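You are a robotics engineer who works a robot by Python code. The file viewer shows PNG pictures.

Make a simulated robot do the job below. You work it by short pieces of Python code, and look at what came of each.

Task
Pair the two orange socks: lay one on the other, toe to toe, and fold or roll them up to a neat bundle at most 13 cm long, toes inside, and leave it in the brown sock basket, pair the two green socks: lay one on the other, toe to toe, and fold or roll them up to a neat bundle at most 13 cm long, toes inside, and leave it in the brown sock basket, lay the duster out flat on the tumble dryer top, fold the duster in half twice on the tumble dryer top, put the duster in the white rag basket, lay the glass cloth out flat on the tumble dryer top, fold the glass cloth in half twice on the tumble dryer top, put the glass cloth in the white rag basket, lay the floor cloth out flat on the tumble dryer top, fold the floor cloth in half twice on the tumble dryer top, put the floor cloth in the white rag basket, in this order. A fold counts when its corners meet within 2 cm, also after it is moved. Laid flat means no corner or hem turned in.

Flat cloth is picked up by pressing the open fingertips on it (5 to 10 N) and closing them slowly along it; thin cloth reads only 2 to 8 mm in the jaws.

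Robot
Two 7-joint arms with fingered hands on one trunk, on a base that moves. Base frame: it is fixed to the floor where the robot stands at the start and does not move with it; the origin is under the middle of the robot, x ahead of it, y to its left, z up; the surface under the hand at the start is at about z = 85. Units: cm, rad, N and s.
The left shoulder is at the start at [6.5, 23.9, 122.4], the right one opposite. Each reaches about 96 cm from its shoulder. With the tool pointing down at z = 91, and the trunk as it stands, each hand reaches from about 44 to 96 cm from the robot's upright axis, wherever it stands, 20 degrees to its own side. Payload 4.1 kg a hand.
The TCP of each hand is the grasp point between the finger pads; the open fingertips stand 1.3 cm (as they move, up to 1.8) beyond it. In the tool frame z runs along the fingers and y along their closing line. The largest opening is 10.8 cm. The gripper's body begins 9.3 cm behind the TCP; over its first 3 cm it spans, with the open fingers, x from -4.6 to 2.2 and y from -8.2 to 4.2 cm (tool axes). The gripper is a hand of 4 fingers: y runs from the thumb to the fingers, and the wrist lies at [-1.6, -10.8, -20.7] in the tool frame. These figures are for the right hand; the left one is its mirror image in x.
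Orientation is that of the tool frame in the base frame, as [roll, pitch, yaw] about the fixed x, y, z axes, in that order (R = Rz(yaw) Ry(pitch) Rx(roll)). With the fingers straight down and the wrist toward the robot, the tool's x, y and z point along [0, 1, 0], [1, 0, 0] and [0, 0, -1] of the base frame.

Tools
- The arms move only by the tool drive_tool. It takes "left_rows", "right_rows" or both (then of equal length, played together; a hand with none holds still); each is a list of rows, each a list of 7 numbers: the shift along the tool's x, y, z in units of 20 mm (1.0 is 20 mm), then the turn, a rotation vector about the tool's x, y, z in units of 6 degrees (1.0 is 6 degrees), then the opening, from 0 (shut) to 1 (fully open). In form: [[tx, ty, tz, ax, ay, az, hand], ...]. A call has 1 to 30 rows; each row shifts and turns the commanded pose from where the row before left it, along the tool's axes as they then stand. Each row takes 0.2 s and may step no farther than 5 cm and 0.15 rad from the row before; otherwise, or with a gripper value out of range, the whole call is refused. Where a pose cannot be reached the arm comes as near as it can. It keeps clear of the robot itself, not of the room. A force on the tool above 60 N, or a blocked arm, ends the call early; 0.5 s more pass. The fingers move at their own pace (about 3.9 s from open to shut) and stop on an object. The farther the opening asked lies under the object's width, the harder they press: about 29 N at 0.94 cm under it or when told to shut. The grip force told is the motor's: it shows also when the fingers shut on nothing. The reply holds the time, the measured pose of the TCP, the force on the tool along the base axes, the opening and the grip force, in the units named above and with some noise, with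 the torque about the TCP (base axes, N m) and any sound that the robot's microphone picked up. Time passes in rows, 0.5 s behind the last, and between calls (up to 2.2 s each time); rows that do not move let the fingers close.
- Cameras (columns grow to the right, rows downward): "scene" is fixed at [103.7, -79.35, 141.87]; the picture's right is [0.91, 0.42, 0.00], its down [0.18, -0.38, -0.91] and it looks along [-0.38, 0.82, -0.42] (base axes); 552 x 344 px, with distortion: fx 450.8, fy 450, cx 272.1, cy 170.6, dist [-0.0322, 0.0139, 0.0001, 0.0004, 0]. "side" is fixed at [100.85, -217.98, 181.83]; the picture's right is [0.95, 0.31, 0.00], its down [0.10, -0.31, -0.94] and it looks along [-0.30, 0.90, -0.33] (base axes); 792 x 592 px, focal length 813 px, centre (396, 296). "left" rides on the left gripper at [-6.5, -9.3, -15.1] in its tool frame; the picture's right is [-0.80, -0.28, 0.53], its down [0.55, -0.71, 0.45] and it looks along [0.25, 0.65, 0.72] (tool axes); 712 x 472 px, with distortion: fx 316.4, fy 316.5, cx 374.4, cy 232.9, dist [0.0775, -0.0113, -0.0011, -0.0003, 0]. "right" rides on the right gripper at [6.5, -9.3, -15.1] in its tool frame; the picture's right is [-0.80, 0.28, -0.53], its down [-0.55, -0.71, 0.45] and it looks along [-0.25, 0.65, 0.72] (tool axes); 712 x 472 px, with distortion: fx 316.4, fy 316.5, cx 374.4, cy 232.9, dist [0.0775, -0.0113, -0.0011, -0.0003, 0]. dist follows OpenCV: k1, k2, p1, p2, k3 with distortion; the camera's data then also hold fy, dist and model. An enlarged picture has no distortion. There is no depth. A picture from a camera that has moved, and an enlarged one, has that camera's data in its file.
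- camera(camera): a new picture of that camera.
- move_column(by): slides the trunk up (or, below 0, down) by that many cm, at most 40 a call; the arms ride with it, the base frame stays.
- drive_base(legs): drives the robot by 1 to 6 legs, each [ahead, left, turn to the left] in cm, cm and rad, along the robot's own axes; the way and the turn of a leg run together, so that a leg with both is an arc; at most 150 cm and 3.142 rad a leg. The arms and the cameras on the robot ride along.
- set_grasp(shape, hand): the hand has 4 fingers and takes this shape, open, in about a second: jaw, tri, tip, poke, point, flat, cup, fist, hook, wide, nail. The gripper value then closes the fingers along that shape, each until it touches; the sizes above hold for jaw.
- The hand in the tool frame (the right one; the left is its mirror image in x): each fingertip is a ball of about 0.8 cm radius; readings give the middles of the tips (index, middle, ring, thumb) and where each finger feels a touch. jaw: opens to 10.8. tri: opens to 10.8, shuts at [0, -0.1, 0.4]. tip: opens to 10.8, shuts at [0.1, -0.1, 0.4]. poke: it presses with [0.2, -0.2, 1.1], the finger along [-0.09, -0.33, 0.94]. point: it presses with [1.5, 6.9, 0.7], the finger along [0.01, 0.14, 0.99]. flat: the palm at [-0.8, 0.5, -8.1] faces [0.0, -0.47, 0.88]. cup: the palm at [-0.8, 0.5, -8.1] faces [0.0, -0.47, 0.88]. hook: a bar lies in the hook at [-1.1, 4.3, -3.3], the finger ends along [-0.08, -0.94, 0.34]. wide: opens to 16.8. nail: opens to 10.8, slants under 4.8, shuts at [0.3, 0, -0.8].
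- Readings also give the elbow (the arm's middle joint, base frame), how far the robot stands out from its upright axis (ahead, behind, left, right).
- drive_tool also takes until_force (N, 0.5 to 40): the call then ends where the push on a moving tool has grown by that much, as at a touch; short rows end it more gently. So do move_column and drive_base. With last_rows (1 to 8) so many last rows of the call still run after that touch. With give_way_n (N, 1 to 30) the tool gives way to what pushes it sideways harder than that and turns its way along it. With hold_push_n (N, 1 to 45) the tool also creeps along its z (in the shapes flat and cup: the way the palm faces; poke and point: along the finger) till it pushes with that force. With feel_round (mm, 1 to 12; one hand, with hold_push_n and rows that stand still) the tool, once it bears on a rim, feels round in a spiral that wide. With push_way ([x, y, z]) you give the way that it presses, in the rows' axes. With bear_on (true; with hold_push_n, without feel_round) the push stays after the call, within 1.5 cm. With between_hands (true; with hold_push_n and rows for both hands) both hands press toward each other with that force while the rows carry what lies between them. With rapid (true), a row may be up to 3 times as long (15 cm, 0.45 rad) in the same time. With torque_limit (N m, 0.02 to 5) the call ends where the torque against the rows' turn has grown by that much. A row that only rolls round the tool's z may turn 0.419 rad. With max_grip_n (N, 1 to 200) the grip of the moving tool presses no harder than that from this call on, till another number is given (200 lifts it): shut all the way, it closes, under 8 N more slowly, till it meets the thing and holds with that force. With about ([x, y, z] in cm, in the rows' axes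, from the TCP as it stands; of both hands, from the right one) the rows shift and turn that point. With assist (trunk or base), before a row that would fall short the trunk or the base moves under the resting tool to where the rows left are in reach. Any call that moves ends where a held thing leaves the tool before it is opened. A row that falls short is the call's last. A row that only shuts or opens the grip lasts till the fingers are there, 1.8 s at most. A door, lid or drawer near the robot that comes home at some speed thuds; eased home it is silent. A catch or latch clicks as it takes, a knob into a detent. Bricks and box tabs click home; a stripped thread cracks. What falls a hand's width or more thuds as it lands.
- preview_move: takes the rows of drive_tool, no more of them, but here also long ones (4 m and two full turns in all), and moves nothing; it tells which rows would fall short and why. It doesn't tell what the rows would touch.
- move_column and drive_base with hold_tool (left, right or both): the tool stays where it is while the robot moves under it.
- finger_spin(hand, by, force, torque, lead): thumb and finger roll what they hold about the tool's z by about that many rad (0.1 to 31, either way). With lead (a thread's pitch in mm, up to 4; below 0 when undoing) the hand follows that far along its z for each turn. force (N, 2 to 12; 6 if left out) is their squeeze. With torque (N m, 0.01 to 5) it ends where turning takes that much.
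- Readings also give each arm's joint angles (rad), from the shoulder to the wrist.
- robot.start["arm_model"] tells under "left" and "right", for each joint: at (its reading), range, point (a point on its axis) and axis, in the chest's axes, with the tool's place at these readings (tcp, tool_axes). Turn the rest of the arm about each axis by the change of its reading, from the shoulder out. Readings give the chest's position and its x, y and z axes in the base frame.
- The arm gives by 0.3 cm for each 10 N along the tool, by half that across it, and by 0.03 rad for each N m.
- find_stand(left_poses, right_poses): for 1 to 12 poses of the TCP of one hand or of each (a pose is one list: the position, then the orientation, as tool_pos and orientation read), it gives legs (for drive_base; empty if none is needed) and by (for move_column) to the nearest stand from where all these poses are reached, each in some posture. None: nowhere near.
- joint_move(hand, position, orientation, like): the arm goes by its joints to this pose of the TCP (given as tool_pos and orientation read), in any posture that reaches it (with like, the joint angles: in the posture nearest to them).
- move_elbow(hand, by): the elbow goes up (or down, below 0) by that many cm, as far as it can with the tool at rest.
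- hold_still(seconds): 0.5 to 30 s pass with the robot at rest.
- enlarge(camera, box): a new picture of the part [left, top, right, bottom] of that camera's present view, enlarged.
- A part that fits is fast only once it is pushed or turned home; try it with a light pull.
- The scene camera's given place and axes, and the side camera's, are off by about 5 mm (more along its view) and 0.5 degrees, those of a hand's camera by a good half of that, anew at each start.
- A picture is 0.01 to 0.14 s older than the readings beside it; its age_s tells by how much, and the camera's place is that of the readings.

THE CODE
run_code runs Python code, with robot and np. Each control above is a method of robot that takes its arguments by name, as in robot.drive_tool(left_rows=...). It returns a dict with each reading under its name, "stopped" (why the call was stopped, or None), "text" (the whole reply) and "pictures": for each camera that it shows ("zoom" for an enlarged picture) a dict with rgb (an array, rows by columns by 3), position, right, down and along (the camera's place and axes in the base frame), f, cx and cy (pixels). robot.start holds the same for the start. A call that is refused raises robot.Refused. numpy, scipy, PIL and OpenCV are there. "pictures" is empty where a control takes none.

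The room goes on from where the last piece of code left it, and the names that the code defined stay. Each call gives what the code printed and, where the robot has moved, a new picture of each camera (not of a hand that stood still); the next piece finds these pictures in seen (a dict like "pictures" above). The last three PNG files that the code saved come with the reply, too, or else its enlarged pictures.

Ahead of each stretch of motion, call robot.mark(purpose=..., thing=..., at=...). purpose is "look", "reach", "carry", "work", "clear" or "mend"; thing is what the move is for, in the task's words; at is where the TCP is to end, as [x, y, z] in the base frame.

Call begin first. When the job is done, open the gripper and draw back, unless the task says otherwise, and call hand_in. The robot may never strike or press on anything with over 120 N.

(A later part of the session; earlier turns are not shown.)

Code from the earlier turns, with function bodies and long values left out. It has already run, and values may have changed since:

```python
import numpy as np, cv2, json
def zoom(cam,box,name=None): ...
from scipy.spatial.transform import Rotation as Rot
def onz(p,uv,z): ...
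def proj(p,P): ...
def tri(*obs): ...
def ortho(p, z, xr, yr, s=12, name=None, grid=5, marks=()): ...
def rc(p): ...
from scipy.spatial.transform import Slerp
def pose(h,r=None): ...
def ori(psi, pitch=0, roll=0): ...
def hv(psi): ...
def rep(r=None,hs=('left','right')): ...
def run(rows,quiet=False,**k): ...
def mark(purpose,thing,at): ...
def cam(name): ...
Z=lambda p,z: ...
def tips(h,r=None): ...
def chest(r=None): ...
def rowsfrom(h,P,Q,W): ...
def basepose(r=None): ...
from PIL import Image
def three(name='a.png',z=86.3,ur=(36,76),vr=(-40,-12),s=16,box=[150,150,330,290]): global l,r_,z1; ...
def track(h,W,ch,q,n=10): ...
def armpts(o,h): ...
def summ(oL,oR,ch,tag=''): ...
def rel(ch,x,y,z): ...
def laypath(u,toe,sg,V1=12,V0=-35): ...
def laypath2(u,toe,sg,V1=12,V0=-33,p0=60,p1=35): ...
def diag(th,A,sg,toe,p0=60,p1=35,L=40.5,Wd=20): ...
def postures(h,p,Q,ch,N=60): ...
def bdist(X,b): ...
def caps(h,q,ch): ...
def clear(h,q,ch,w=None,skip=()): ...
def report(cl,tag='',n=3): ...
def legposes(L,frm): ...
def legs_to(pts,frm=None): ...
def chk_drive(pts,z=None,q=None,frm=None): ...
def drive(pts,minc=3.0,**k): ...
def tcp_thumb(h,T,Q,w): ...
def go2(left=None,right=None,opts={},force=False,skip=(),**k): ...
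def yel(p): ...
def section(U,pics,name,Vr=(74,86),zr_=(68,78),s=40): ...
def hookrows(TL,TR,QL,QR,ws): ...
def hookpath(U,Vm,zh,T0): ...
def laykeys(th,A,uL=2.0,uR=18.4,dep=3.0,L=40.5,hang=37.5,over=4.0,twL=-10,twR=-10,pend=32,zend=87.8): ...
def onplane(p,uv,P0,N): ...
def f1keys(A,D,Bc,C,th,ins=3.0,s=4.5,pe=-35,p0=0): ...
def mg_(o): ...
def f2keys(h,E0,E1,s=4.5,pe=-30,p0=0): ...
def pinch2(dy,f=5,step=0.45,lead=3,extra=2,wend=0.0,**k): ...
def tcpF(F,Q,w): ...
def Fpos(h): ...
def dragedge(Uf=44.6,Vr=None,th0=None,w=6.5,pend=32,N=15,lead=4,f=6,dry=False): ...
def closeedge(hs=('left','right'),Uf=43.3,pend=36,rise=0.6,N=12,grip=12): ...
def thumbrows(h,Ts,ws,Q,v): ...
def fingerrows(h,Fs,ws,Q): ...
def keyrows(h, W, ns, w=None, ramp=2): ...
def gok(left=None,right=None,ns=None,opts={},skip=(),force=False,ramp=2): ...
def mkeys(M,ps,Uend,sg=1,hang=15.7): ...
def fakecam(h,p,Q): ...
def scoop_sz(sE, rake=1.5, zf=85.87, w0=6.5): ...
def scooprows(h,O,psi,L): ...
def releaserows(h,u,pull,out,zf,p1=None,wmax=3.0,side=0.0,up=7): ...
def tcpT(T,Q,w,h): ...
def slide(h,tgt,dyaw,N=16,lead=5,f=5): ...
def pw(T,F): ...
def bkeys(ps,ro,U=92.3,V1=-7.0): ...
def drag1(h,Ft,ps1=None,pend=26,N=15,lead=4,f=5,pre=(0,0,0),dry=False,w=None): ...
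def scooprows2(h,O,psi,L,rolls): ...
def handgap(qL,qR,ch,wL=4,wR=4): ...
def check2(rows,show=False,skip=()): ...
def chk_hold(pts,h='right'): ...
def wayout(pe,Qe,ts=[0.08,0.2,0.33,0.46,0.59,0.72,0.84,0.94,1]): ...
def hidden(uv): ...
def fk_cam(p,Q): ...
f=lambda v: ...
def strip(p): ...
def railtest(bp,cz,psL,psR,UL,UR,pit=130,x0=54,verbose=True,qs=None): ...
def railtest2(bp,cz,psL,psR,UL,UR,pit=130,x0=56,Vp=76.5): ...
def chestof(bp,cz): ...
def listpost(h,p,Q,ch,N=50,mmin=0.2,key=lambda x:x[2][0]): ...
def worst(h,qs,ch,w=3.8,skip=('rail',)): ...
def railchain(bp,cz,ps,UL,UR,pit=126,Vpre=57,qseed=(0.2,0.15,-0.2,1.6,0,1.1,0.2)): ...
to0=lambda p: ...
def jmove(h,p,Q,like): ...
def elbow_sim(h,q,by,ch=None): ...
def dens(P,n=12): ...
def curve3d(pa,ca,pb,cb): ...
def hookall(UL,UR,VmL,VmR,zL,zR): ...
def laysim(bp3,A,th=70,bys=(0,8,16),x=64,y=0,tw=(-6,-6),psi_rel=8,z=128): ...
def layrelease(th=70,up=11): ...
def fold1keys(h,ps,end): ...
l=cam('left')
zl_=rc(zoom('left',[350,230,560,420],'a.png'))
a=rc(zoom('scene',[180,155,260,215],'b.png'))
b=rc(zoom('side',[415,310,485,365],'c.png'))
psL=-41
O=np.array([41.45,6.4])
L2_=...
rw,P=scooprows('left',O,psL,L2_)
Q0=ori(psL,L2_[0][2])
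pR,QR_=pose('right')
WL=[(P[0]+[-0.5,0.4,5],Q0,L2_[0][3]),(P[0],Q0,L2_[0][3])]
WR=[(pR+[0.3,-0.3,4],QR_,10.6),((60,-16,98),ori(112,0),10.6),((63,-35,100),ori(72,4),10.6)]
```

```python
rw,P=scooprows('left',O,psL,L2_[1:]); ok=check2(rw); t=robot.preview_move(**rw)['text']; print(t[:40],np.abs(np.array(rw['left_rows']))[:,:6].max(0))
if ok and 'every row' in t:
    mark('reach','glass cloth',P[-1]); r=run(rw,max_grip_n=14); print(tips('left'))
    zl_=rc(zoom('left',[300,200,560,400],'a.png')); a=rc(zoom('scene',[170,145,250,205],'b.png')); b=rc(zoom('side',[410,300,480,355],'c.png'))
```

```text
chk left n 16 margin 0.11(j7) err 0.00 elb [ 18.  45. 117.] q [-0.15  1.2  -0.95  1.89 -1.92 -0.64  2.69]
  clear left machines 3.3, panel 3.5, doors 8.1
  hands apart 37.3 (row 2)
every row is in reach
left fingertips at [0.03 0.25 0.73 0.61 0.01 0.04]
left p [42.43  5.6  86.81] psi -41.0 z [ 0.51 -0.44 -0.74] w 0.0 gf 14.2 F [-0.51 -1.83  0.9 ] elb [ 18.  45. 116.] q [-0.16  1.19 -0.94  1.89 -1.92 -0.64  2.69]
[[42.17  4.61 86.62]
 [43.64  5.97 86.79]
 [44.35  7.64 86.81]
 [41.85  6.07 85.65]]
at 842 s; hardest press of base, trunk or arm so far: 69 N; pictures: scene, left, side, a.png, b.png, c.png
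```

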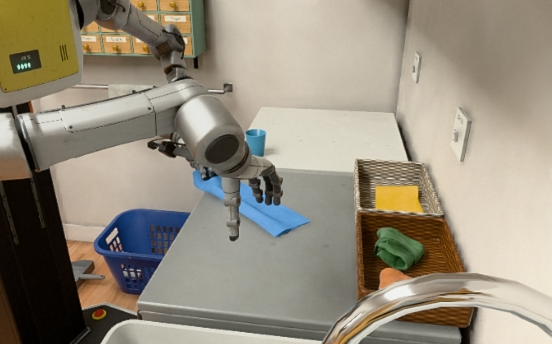

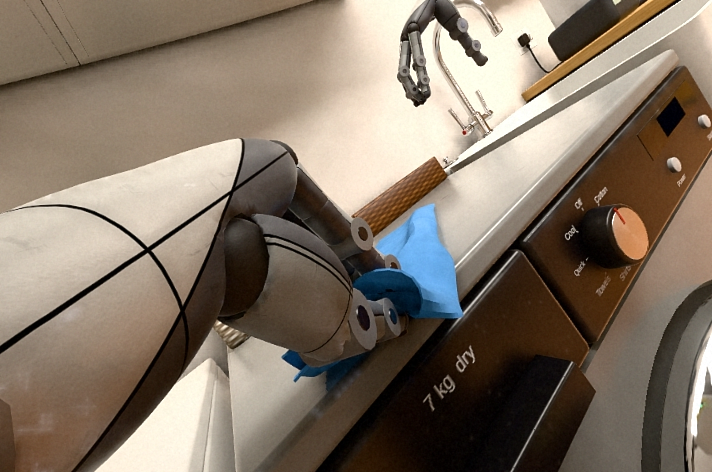

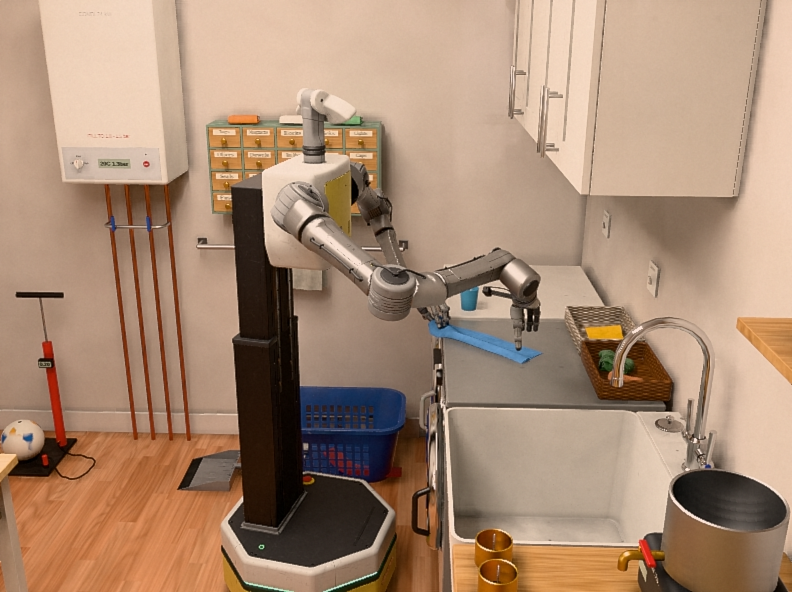

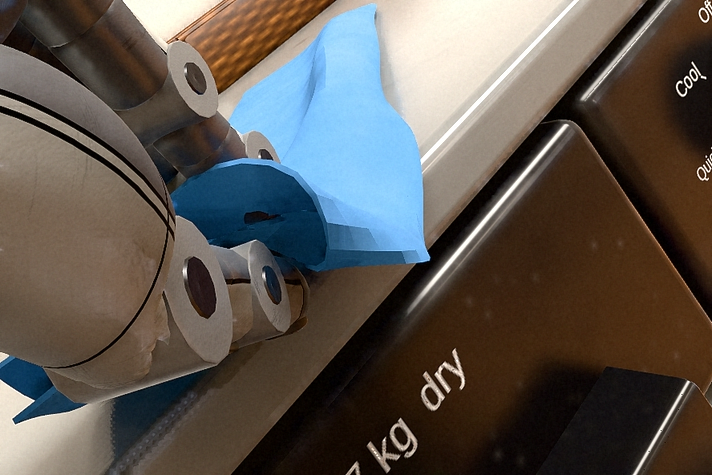

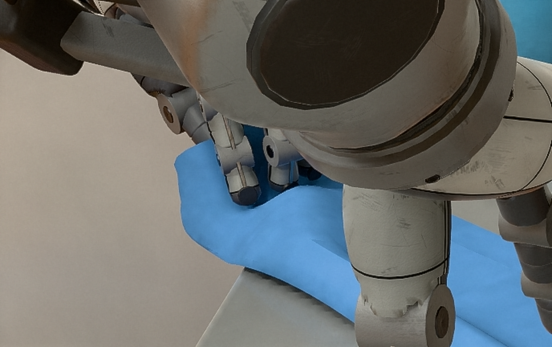

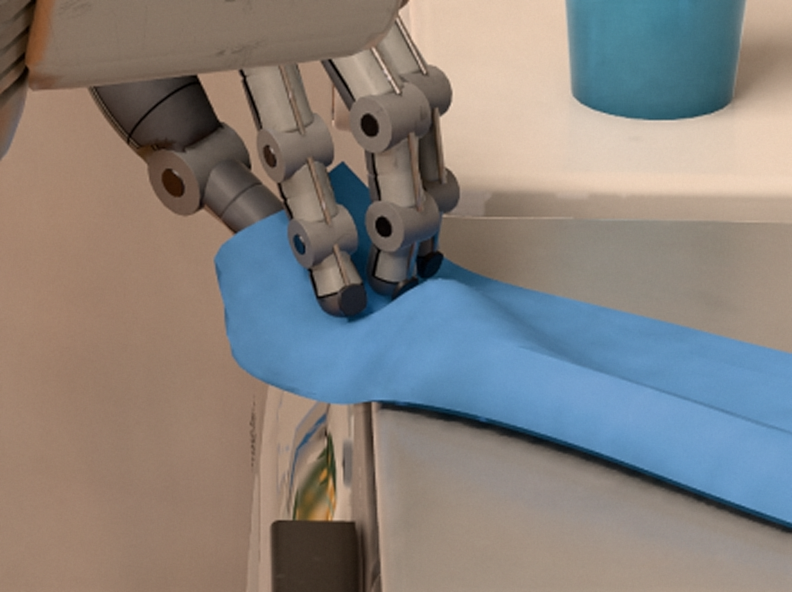

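```python
r_=cam('right'); zr_=rc(zoom('right',[130,0,400,260])); a3=rc(zoom('scene',[230,180,330,245],'b.png'))
Image.fromarray(np.hstack([ortho(zr_,85.4,(34,78),(-24,16),20,grid=2),ortho(a3,85.4,(34,78),(-24,16),20,grid=2)])).save('a.png')
print(tri((zl_,(427,262)),(b,(240,362))))
```

```text
(array([38.27,  4.37, 85.26]), [0.4, 0.4])
at 842 s; hardest press of base, trunk or arm so far: 69 N; pictures: b.png, a.png
```

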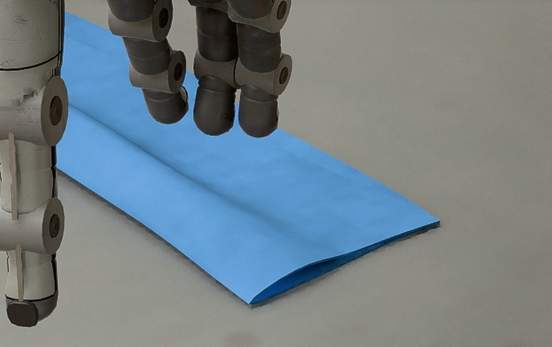

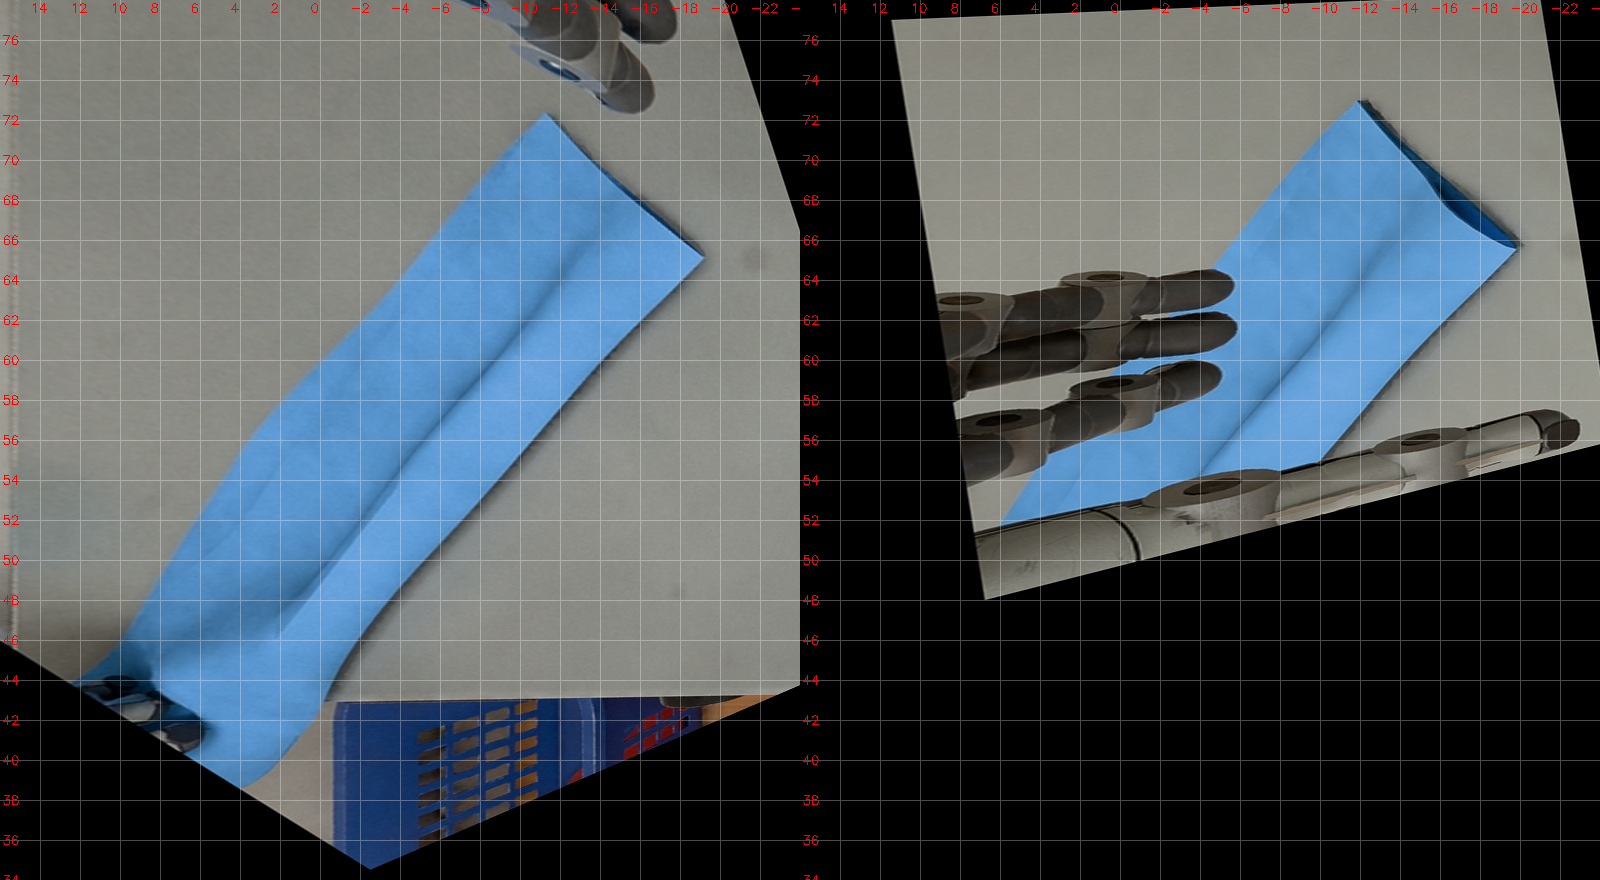

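```python
def fold2keys(h,end,ps1,zs=(91.2,96.6,98.3,95.6,89.8)):
    p,Q=pose(h); ps0=np.degrees(np.arctan2(Q[1,1],Q[0,1])); e=np.array(end,float)
    return [(Z(p+(e-p)*t,z),ori(ps0+(ps1-ps0)*t,pi),0) for t,z,pi in zip((0.07,0.26,0.53,0.81,1),zs,(30,8,-14,-31,-40))]
KL=fold2keys('left',(64.7,-13.0,0),-40)
mark('work','glass cloth',KL[-1][0])
r=gok(left=KL,ns=[3,4,4,4,4])
a3=rc(zoom('scene',[230,165,340,255],'b.png')); b=rc(zoom('side',[465,305,565,380],'c.png'))
zl_=rc(zoom('left',[280,130,600,420])); zr_=rc(zoom('right',[190,60,420,260])); Image.fromarray(np.hstack([zl_['rgb'],zr_['rgb']])).save('a.png')
```

```text
chk left n 21 margin 0.04(j4) err 0.00 elb [ 52.  12. 125.] q [ 1.25  0.57 -1.52  1.38  1.44 -1.25  0.59]
  clear left machines 6.6, panel 7.9, baskets 10.2
  hands apart 4.0 (row 20)
  step 2.2 cm 5.5 deg
left p [ 64.61 -13.09  89.77] psi -40.1 z [-0.49  0.41 -0.77] w 0.0 gf 14.0 F [ 0.6   2.53 -0.2 ] elb [ 52.  12. 125.] q [ 1.25  0.58 -1.53  1.4   1.44 -1.24  0.6 ]
at 848 s; hardest press of base, trunk or arm so far: 69 N; pictures: scene, left, side, b.png, c.png, a.png
```

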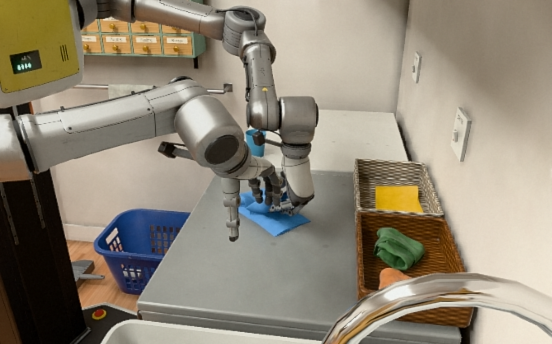

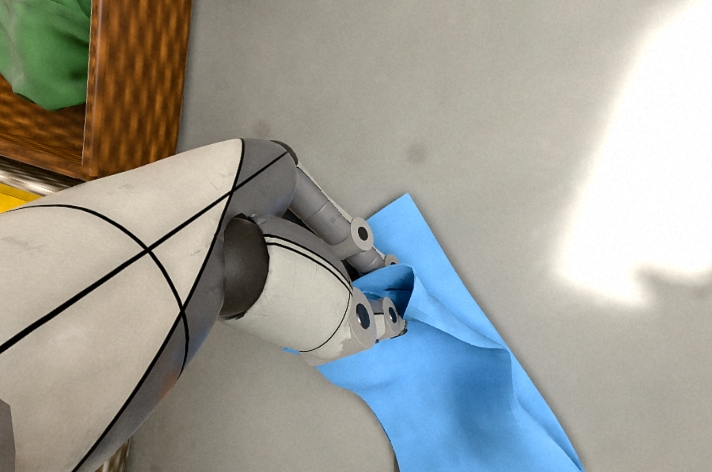

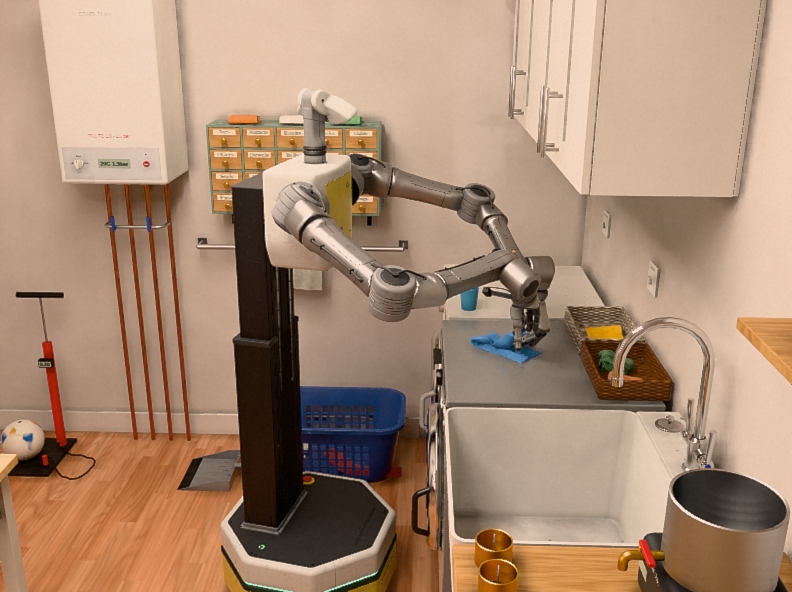

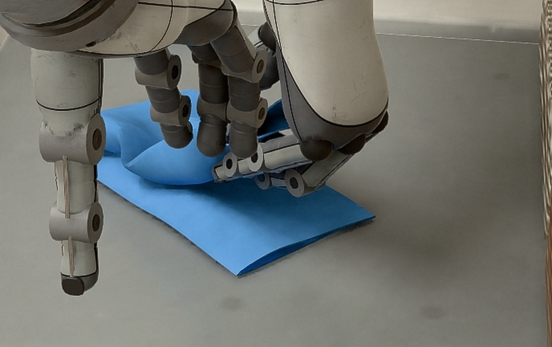

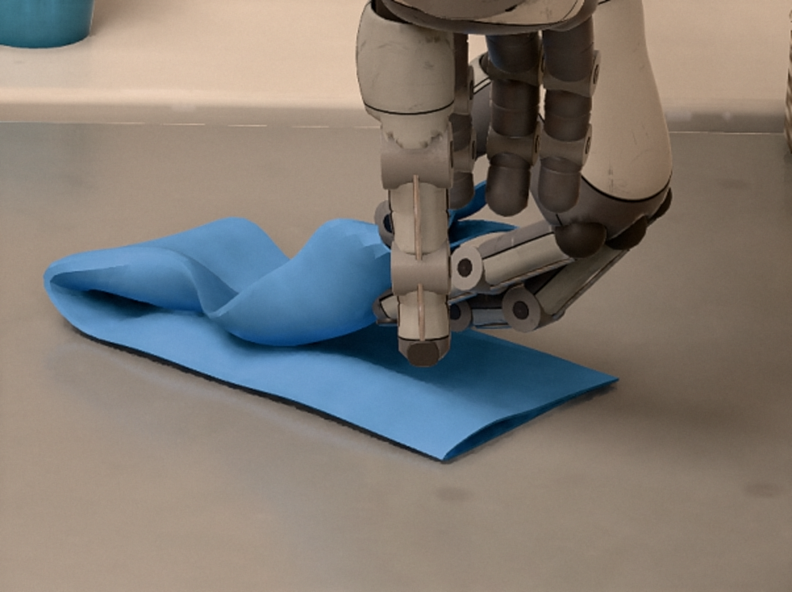

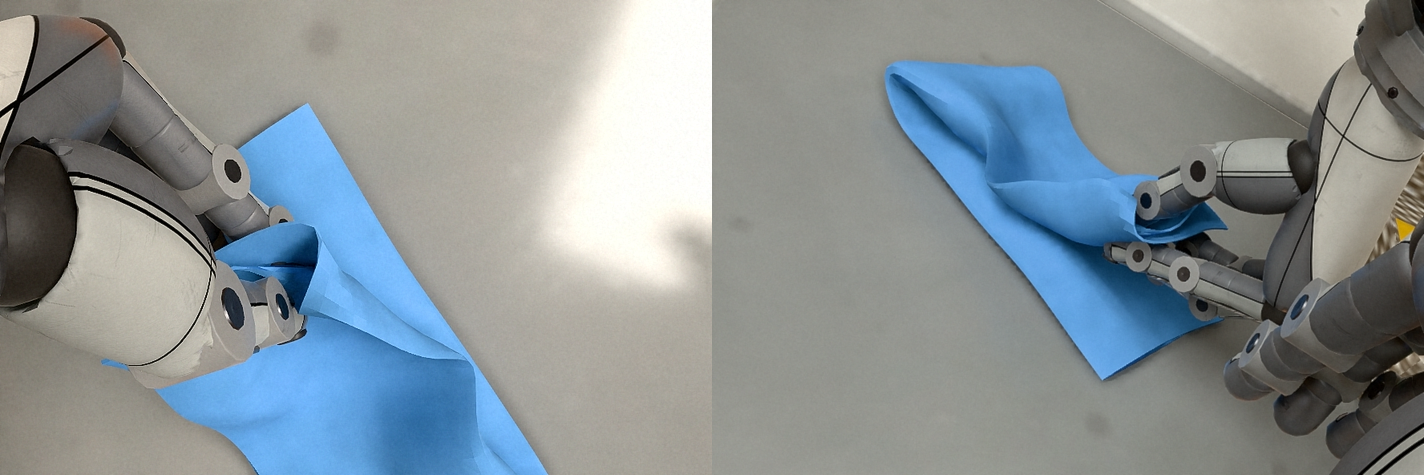

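```python
print('far crease',onz(zr_,(390,379),85.3),'far free',onz(a3,(374,217),85.3))
print('closed crease side',tri((zr_,(175,73)),(b,(45,278))))
print('held free corners',tri((zr_,(515,228)),(a3,(283,100))), onz(zr_,(515,228),91),onz(zr_,(515,228),92.5))
print('kink',tri((zr_,(277,183)),(zl_,(470,362))),tri((zr_,(277,183)),(b,(212,316))))
print('held crease corner',tri((zr_,(424,222)),(zl_,(300,312))),tri((zr_,(424,222)),(zl_,(315,230))))
print(tips('left'))
zr2=rc(zoom('right',[300,105,385,175],'a.png')); zl2=rc(zoom('left',[265,240,445,390],'b.png'))
Image.fromarray(np.hstack([ortho(p_,86,(44,78),(-24,12),20,grid=2) for p_ in (cam('right'),cam('left'))])).save('c.png')
```

```text
far crease [ 65.06 -18.88  85.3 ] far free [ 72.92 -11.73  85.3 ]
closed crease side (array([50.89, -8.42, 88.67]), [0.3, 0.3])
held free corners (array([ 67.28, -14.04,  93.89]), [0.32, 0.32]) [ 68.93 -10.55  91.  ] [ 67.94 -12.63  92.5 ]
kink (array([ 56.82, -12.08,  88.25]), [0.17, 0.17]) (array([ 56.69, -13.79,  89.57]), [0.09, 0.09])
held crease corner (array([ 63.25, -13.02,  90.86]), [0.5, 0.5]) (array([ 62.86, -16.04,  92.97]), [0.13, 0.13])
[[ 63.8  -13.82  89.23]
 [ 65.19 -12.32  89.31]
 [ 66.42 -10.95  89.66]
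 [ 63.78 -12.5   90.09]]
at 848 s; hardest press of base, trunk or arm so far: 69 N; pictures: a.png, b.png, c.png
```

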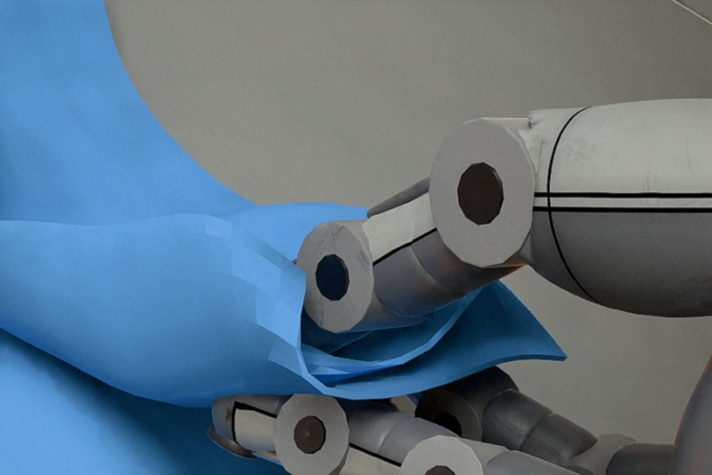

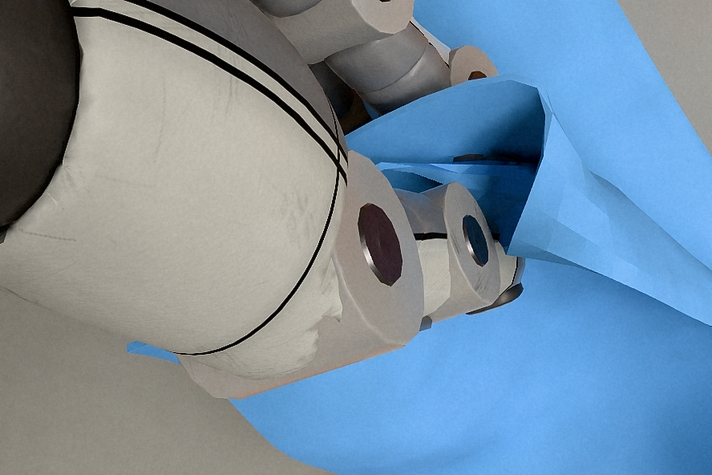

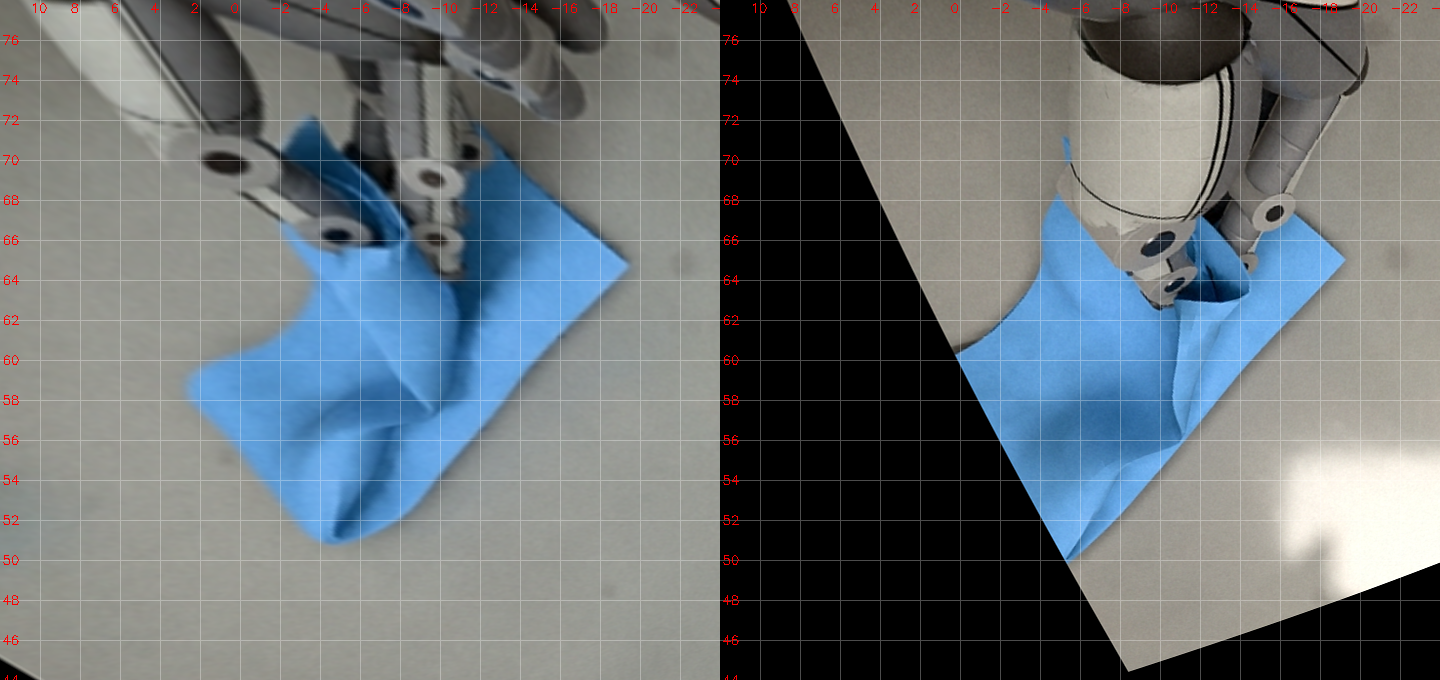

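```python
u=hv(-40); RW,P=releaserows('left',u,0.9,7.5,87.9,p1=-25,side=0.4,wmax=3.2); RW=RW['left_rows']
ok=check2({'left_rows':RW}); print(robot.preview_move(left_rows=RW)['text'][:30])
if ok:
    mark('work','glass cloth',P[6]); r=run({'left_rows':RW[:7]})
    zr_=rc(zoom('right',[220,60,400,220],'a.png')); zl_=rc(zoom('left',[280,130,620,470],'b.png'));  b=rc(zoom('side',[465,305,565,380],'c.png'))
```

```text
chk left n 14 margin 0.77(j6) err 0.00 elb [ 53.  12. 128.] q [ 1.32  0.62 -1.46  1.43  1.34 -1.12  0.64]
  clear left baskets 7.5, machines 8.2, cupboard 12.5
  hands apart 1.4 (row 9)
every row is in reach
left fin
left p [ 66.98 -14.51  89.51] psi -40.0 z [-0.47  0.4  -0.79] w 2.21 gf 0.1 F [-2.22  0.62 -3.2 ] elb [ 52.  10. 125.] q [ 1.25  0.53 -1.51  1.29  1.43 -1.22  0.55]
at 850 s; hardest press of base, trunk or arm so far: 69 N; pictures: scene, left, side, a.png, b.png, c.png
```

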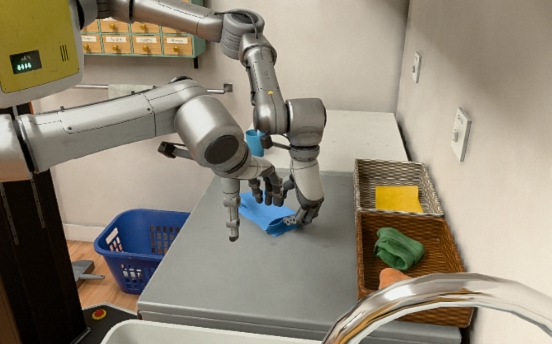

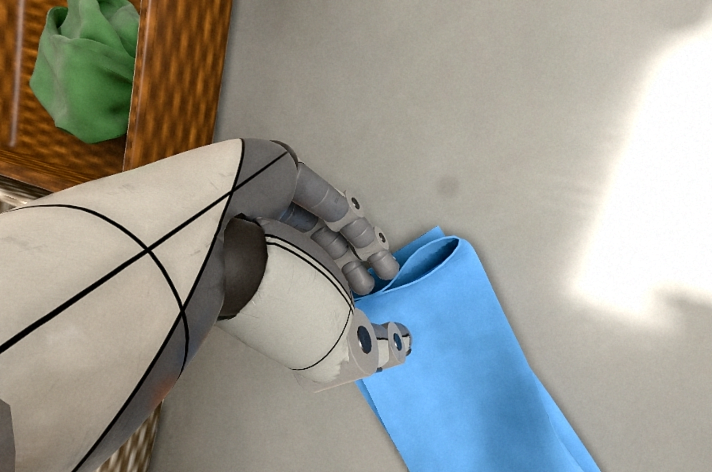

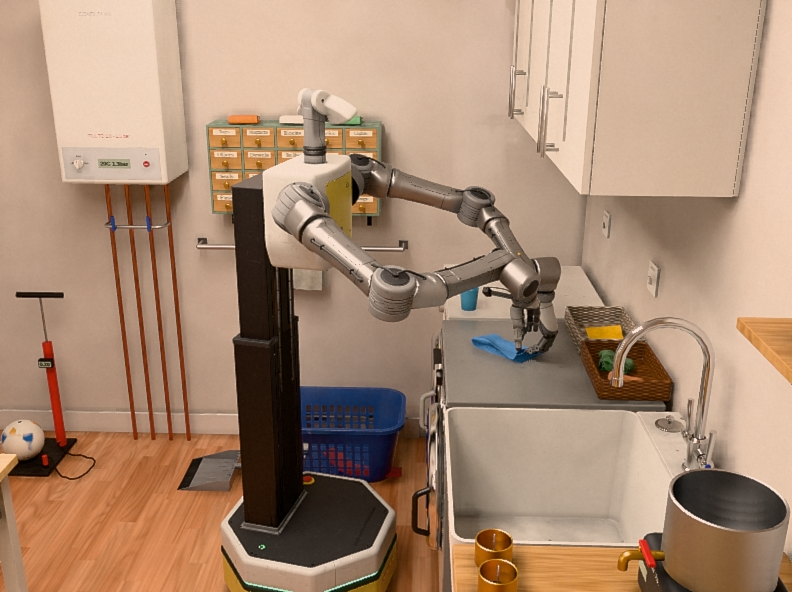

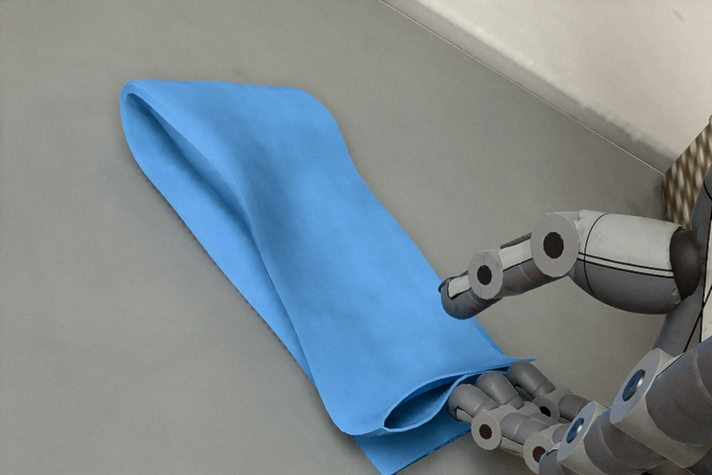

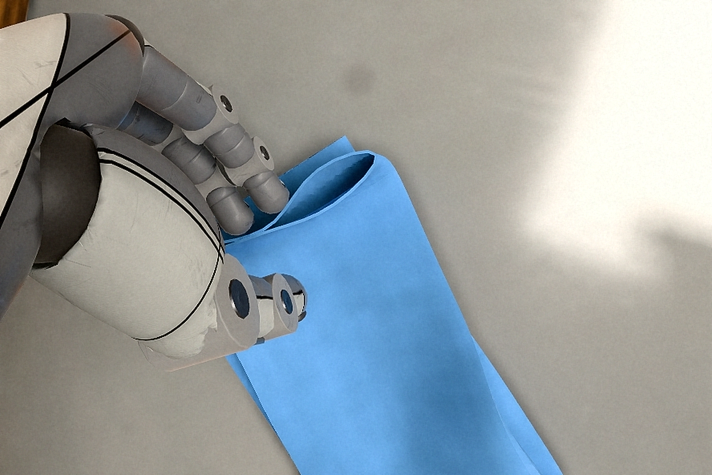

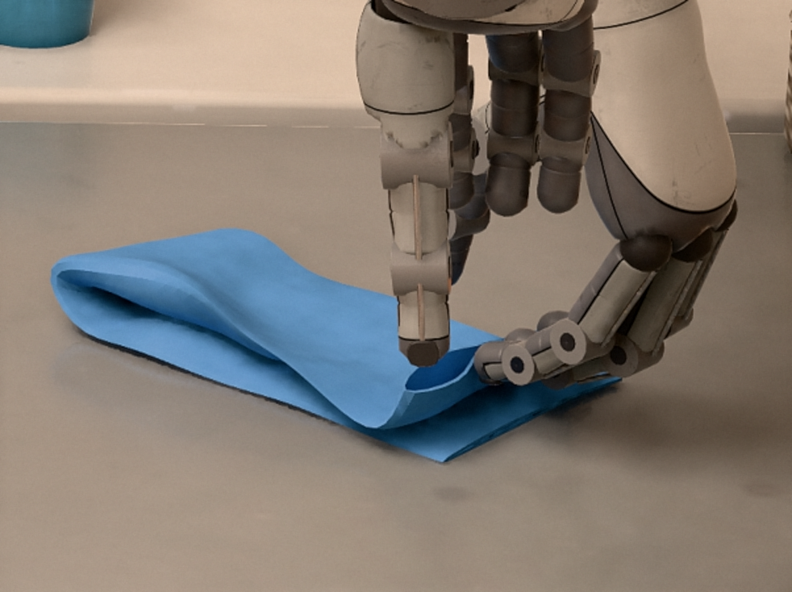

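```python
p,Q=pose('left'); F=p+(2.6/2+0.8)*Q[:,1]+0.4*Q[:,2]; print(F,Fpos('left'))
Fs=[F+u*s+[0,0,z] for s,z in ((0.7,0),(1.7,0),(2.8,0.1),(3.8,0.6),(4.4,2.0),(4.5,4.3))]; pis=[-36,-34,-31,-28,-25,-22]; ws=[3.2]*6
Qs=[ori(-40,x) for x in pis]; P=[tcpF(f,q,w) for f,q,w in zip(Fs,Qs,ws)]; pe=np.array([69,0,99.]); Qe=ori(-50,-8); sl=Slerp([0,1],Rot.from_matrix([Qs[-1],Qe])); p1=P[-1]
for t in (0.1,0.3,0.52,0.74,0.91,1): P.append(Z(p1+(pe-p1)*t,p1[2]+(pe[2]-p1[2])*(1-(1-t)**3))); Qs.append(sl(t).as_matrix()); ws.append(3.2)
rows=rowsfrom('left',P,Qs,ws)
if check2(rows):
    mark('clear','glass cloth',pe); r=run(rows)
    l=cam('left'); r_=cam('right')
    def zat(name,X,hw=45,hh=30):
        uv=proj(cam(name),[X])[0]; return rc(zoom(name,[int(uv[0]-hw),int(uv[1]-hh),int(uv[0]+hw),int(uv[1]+hh)]))
    zl_=zat('left',(71.5,-12,85.6)); zr_=zat('right',(70.5,-13,85.6),40,27); a3=zat('scene',(70,-14,85.6),46,29)
    Image.fromarray(np.hstack([zl_['rgb'],zr_['rgb']])).save('a.png'); Image.fromarray(a3['rgb']).save('b.png')
    Image.fromarray(np.hstack([ortho(p_,85.8,(46,78),(-24,6),22,grid=2) for p_ in (r_,l)])).save('c.png')
```

```text
[ 68.06 -15.42  87.91] [ 68.06 -15.27  88.04]
 chk left n 12 margin 0.60(j4) err 0.00 elb [ 45.  33. 132.] q [ 1.12  1.18 -1.41  1.91  1.16 -0.76  0.47]
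  clear left baskets 8.1, machines 9.5, cupboard 13.1
  hands apart 2.3 (row 2)
left p [68.99  0.14 98.99] psi -50.0 z [-0.09  0.11 -0.99] w 3.02 gf 0.1 F [ 0.69 -0.5  -0.6 ] elb [ 45.  33. 131.] q [ 1.11  1.18 -1.41  1.91  1.16 -0.76  0.47]
at 853 s; hardest press of base, trunk or arm so far: 69 N; pictures: scene, left, side, a.png, b.png, c.png
```

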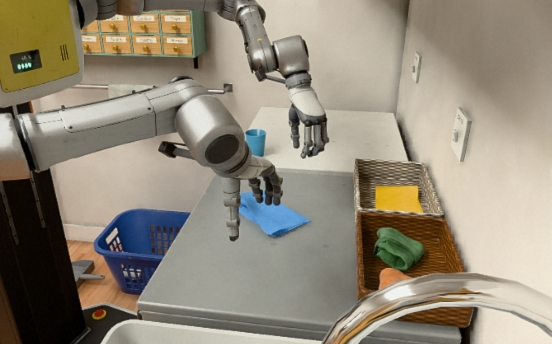

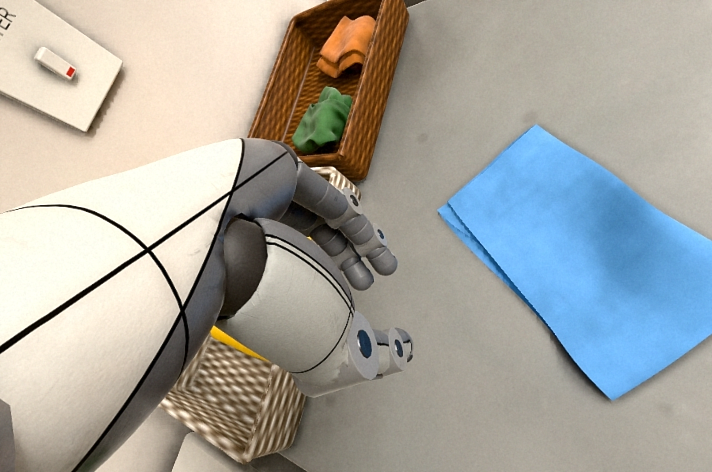

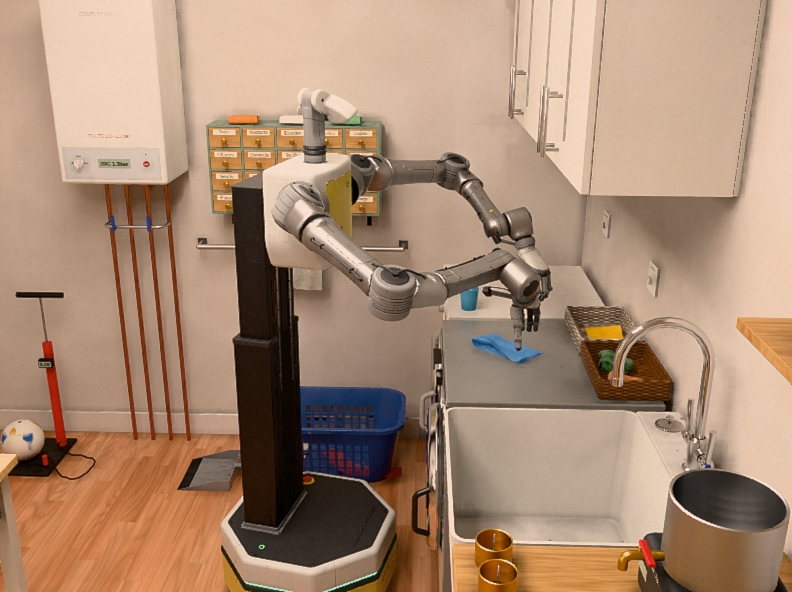

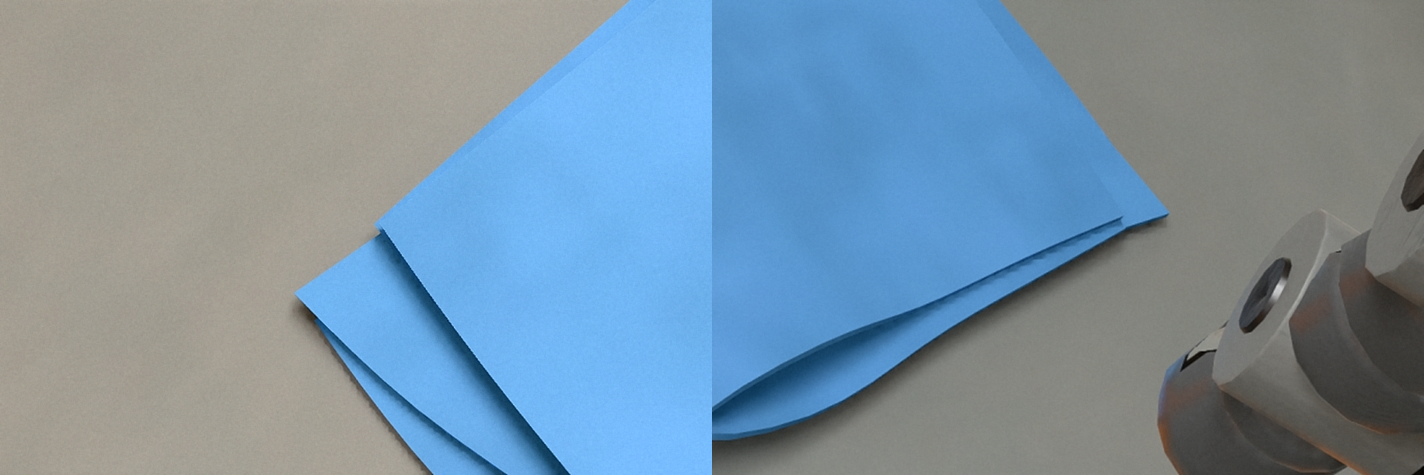

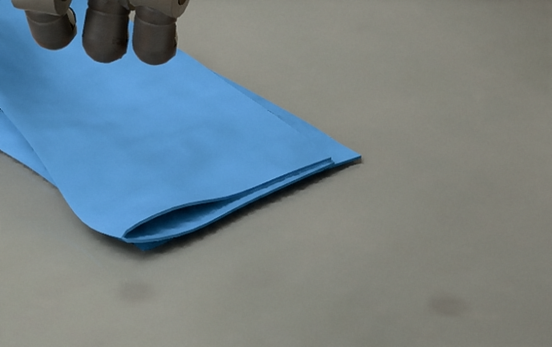

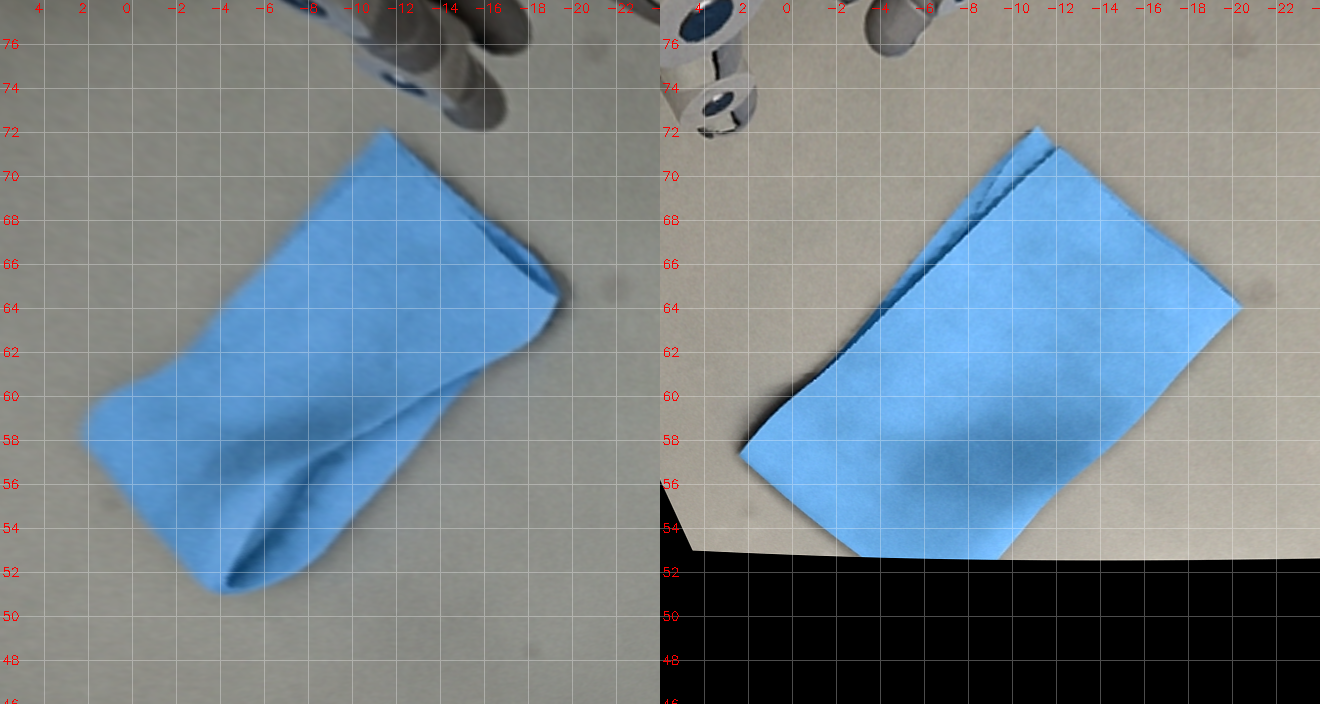

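```python
rep(); print(basepose(), chest()[0])
three('a.png',z=86.2,ur=(42,82),vr=(-28,8),s=14,box=[150,120,340,290])
Image.fromarray(np.vstack([l['rgb'],r_['rgb']])).save('b.png')
s_=cam('scene'); Image.fromarray(s_['rgb']).resize((1104,688),Image.LANCZOS).save('c.png')
```

```text
left p [68.99  0.14 98.99] psi -50.0 z [-0.09  0.11 -0.99] w 3.02 gf 0.1 F [ 0.69 -0.5  -0.6 ] elb [ 45.  33. 131.] q [ 1.11  1.18 -1.41  1.91  1.16 -0.76  0.47]
right p [ 62.93 -35.05  99.88] psi 72.4 z [ 0.02  0.06 -1.  ] w 10.39 gf 0.0 F [ 0.38 -1.25 -4.5 ] elb [ 29. -62. 121.] q [ 0.99  0.77 -0.95  1.62  1.62 -1.04 -0.64]
(np.float64(0.4125120931309963), np.float64(-11.463207830839528), np.float64(-12.792506803858966)) [  1.1  -11.38 132.96]
at 853 s; hardest press of base, trunk or arm so far: 69 N; pictures: a.png, b.png, c.png
```

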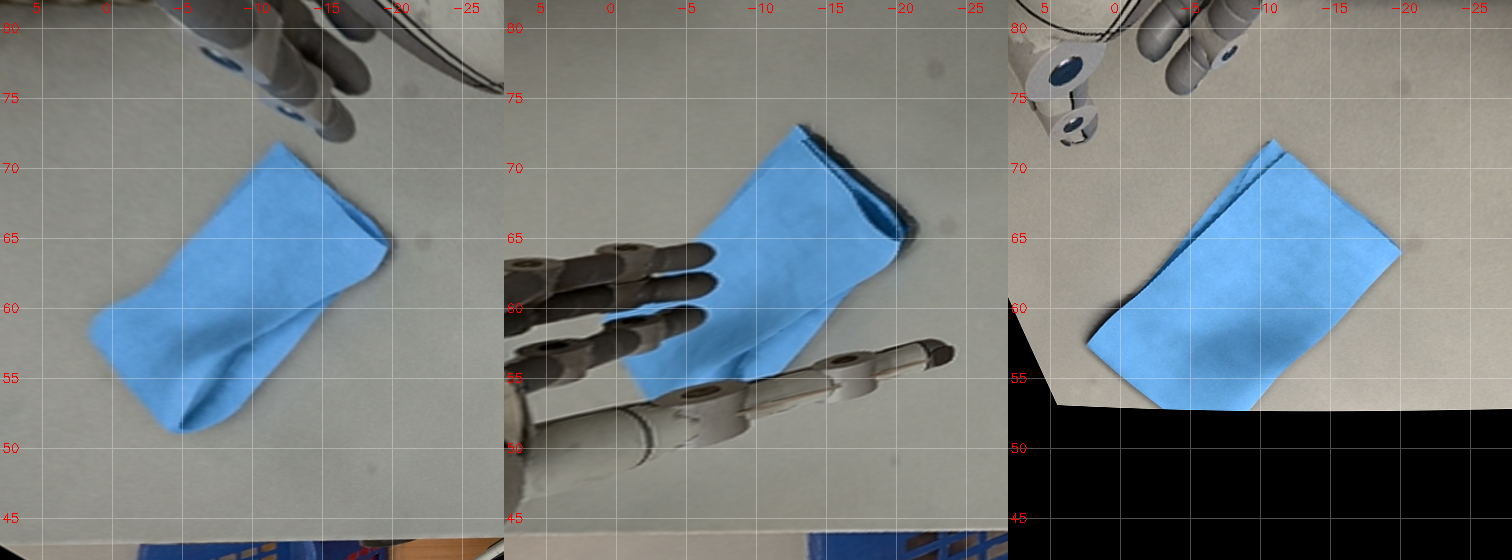

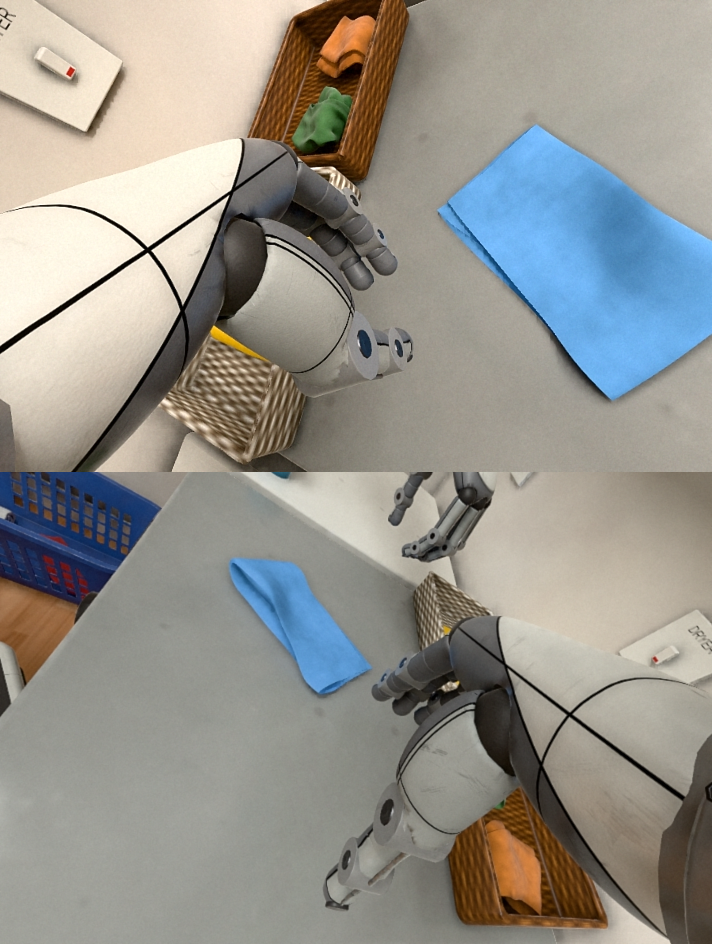

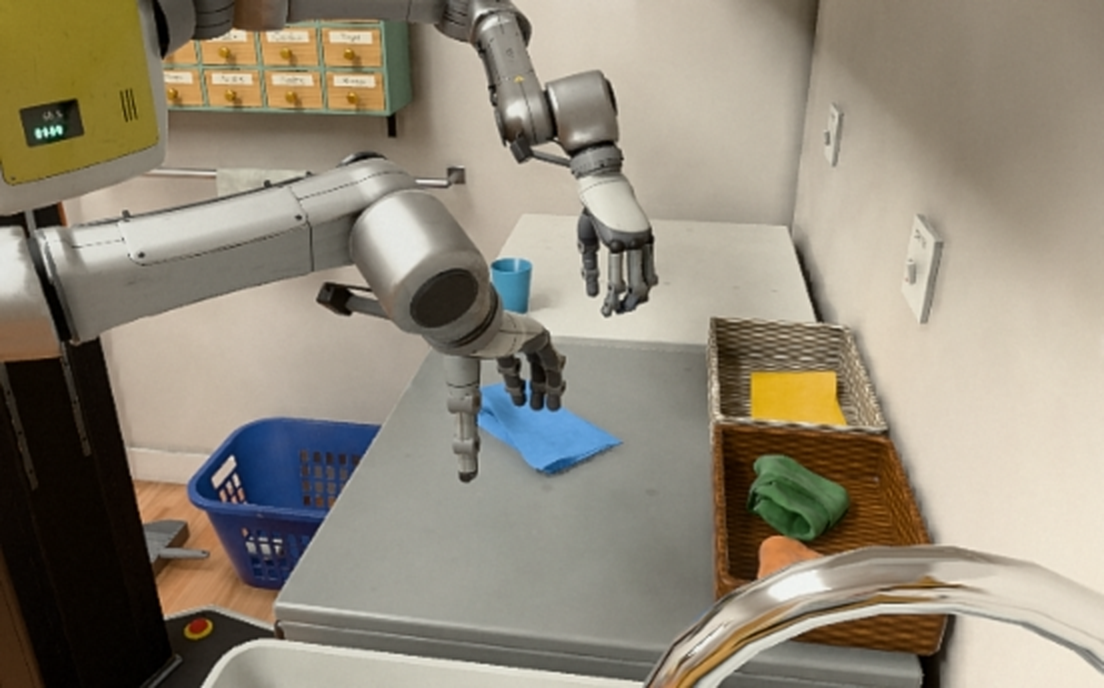

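```python
X=[71.5,-11.7,86]
zl_=zat('left',X,36,24); zr_=zat('right',X,30,20); zs_=zat('scene',X,24,16)
for n,p in (('a.png',zl_),('b.png',zr_),('c.png',zs_)):
    Image.fromarray(p['rgb']).save(n); print(p['rgb'].shape, p['position'])
```

```text
(475, 712, 3) [ 59.36   1.43 115.3 ]
(475, 712, 3) [ 53.51 -42.84 114.35]
(347, 552, 3) [  78.54 -104.31  141.87]
at 853 s; hardest press of base, trunk or arm so far: 69 N; pictures: a.png, b.png, c.png
```

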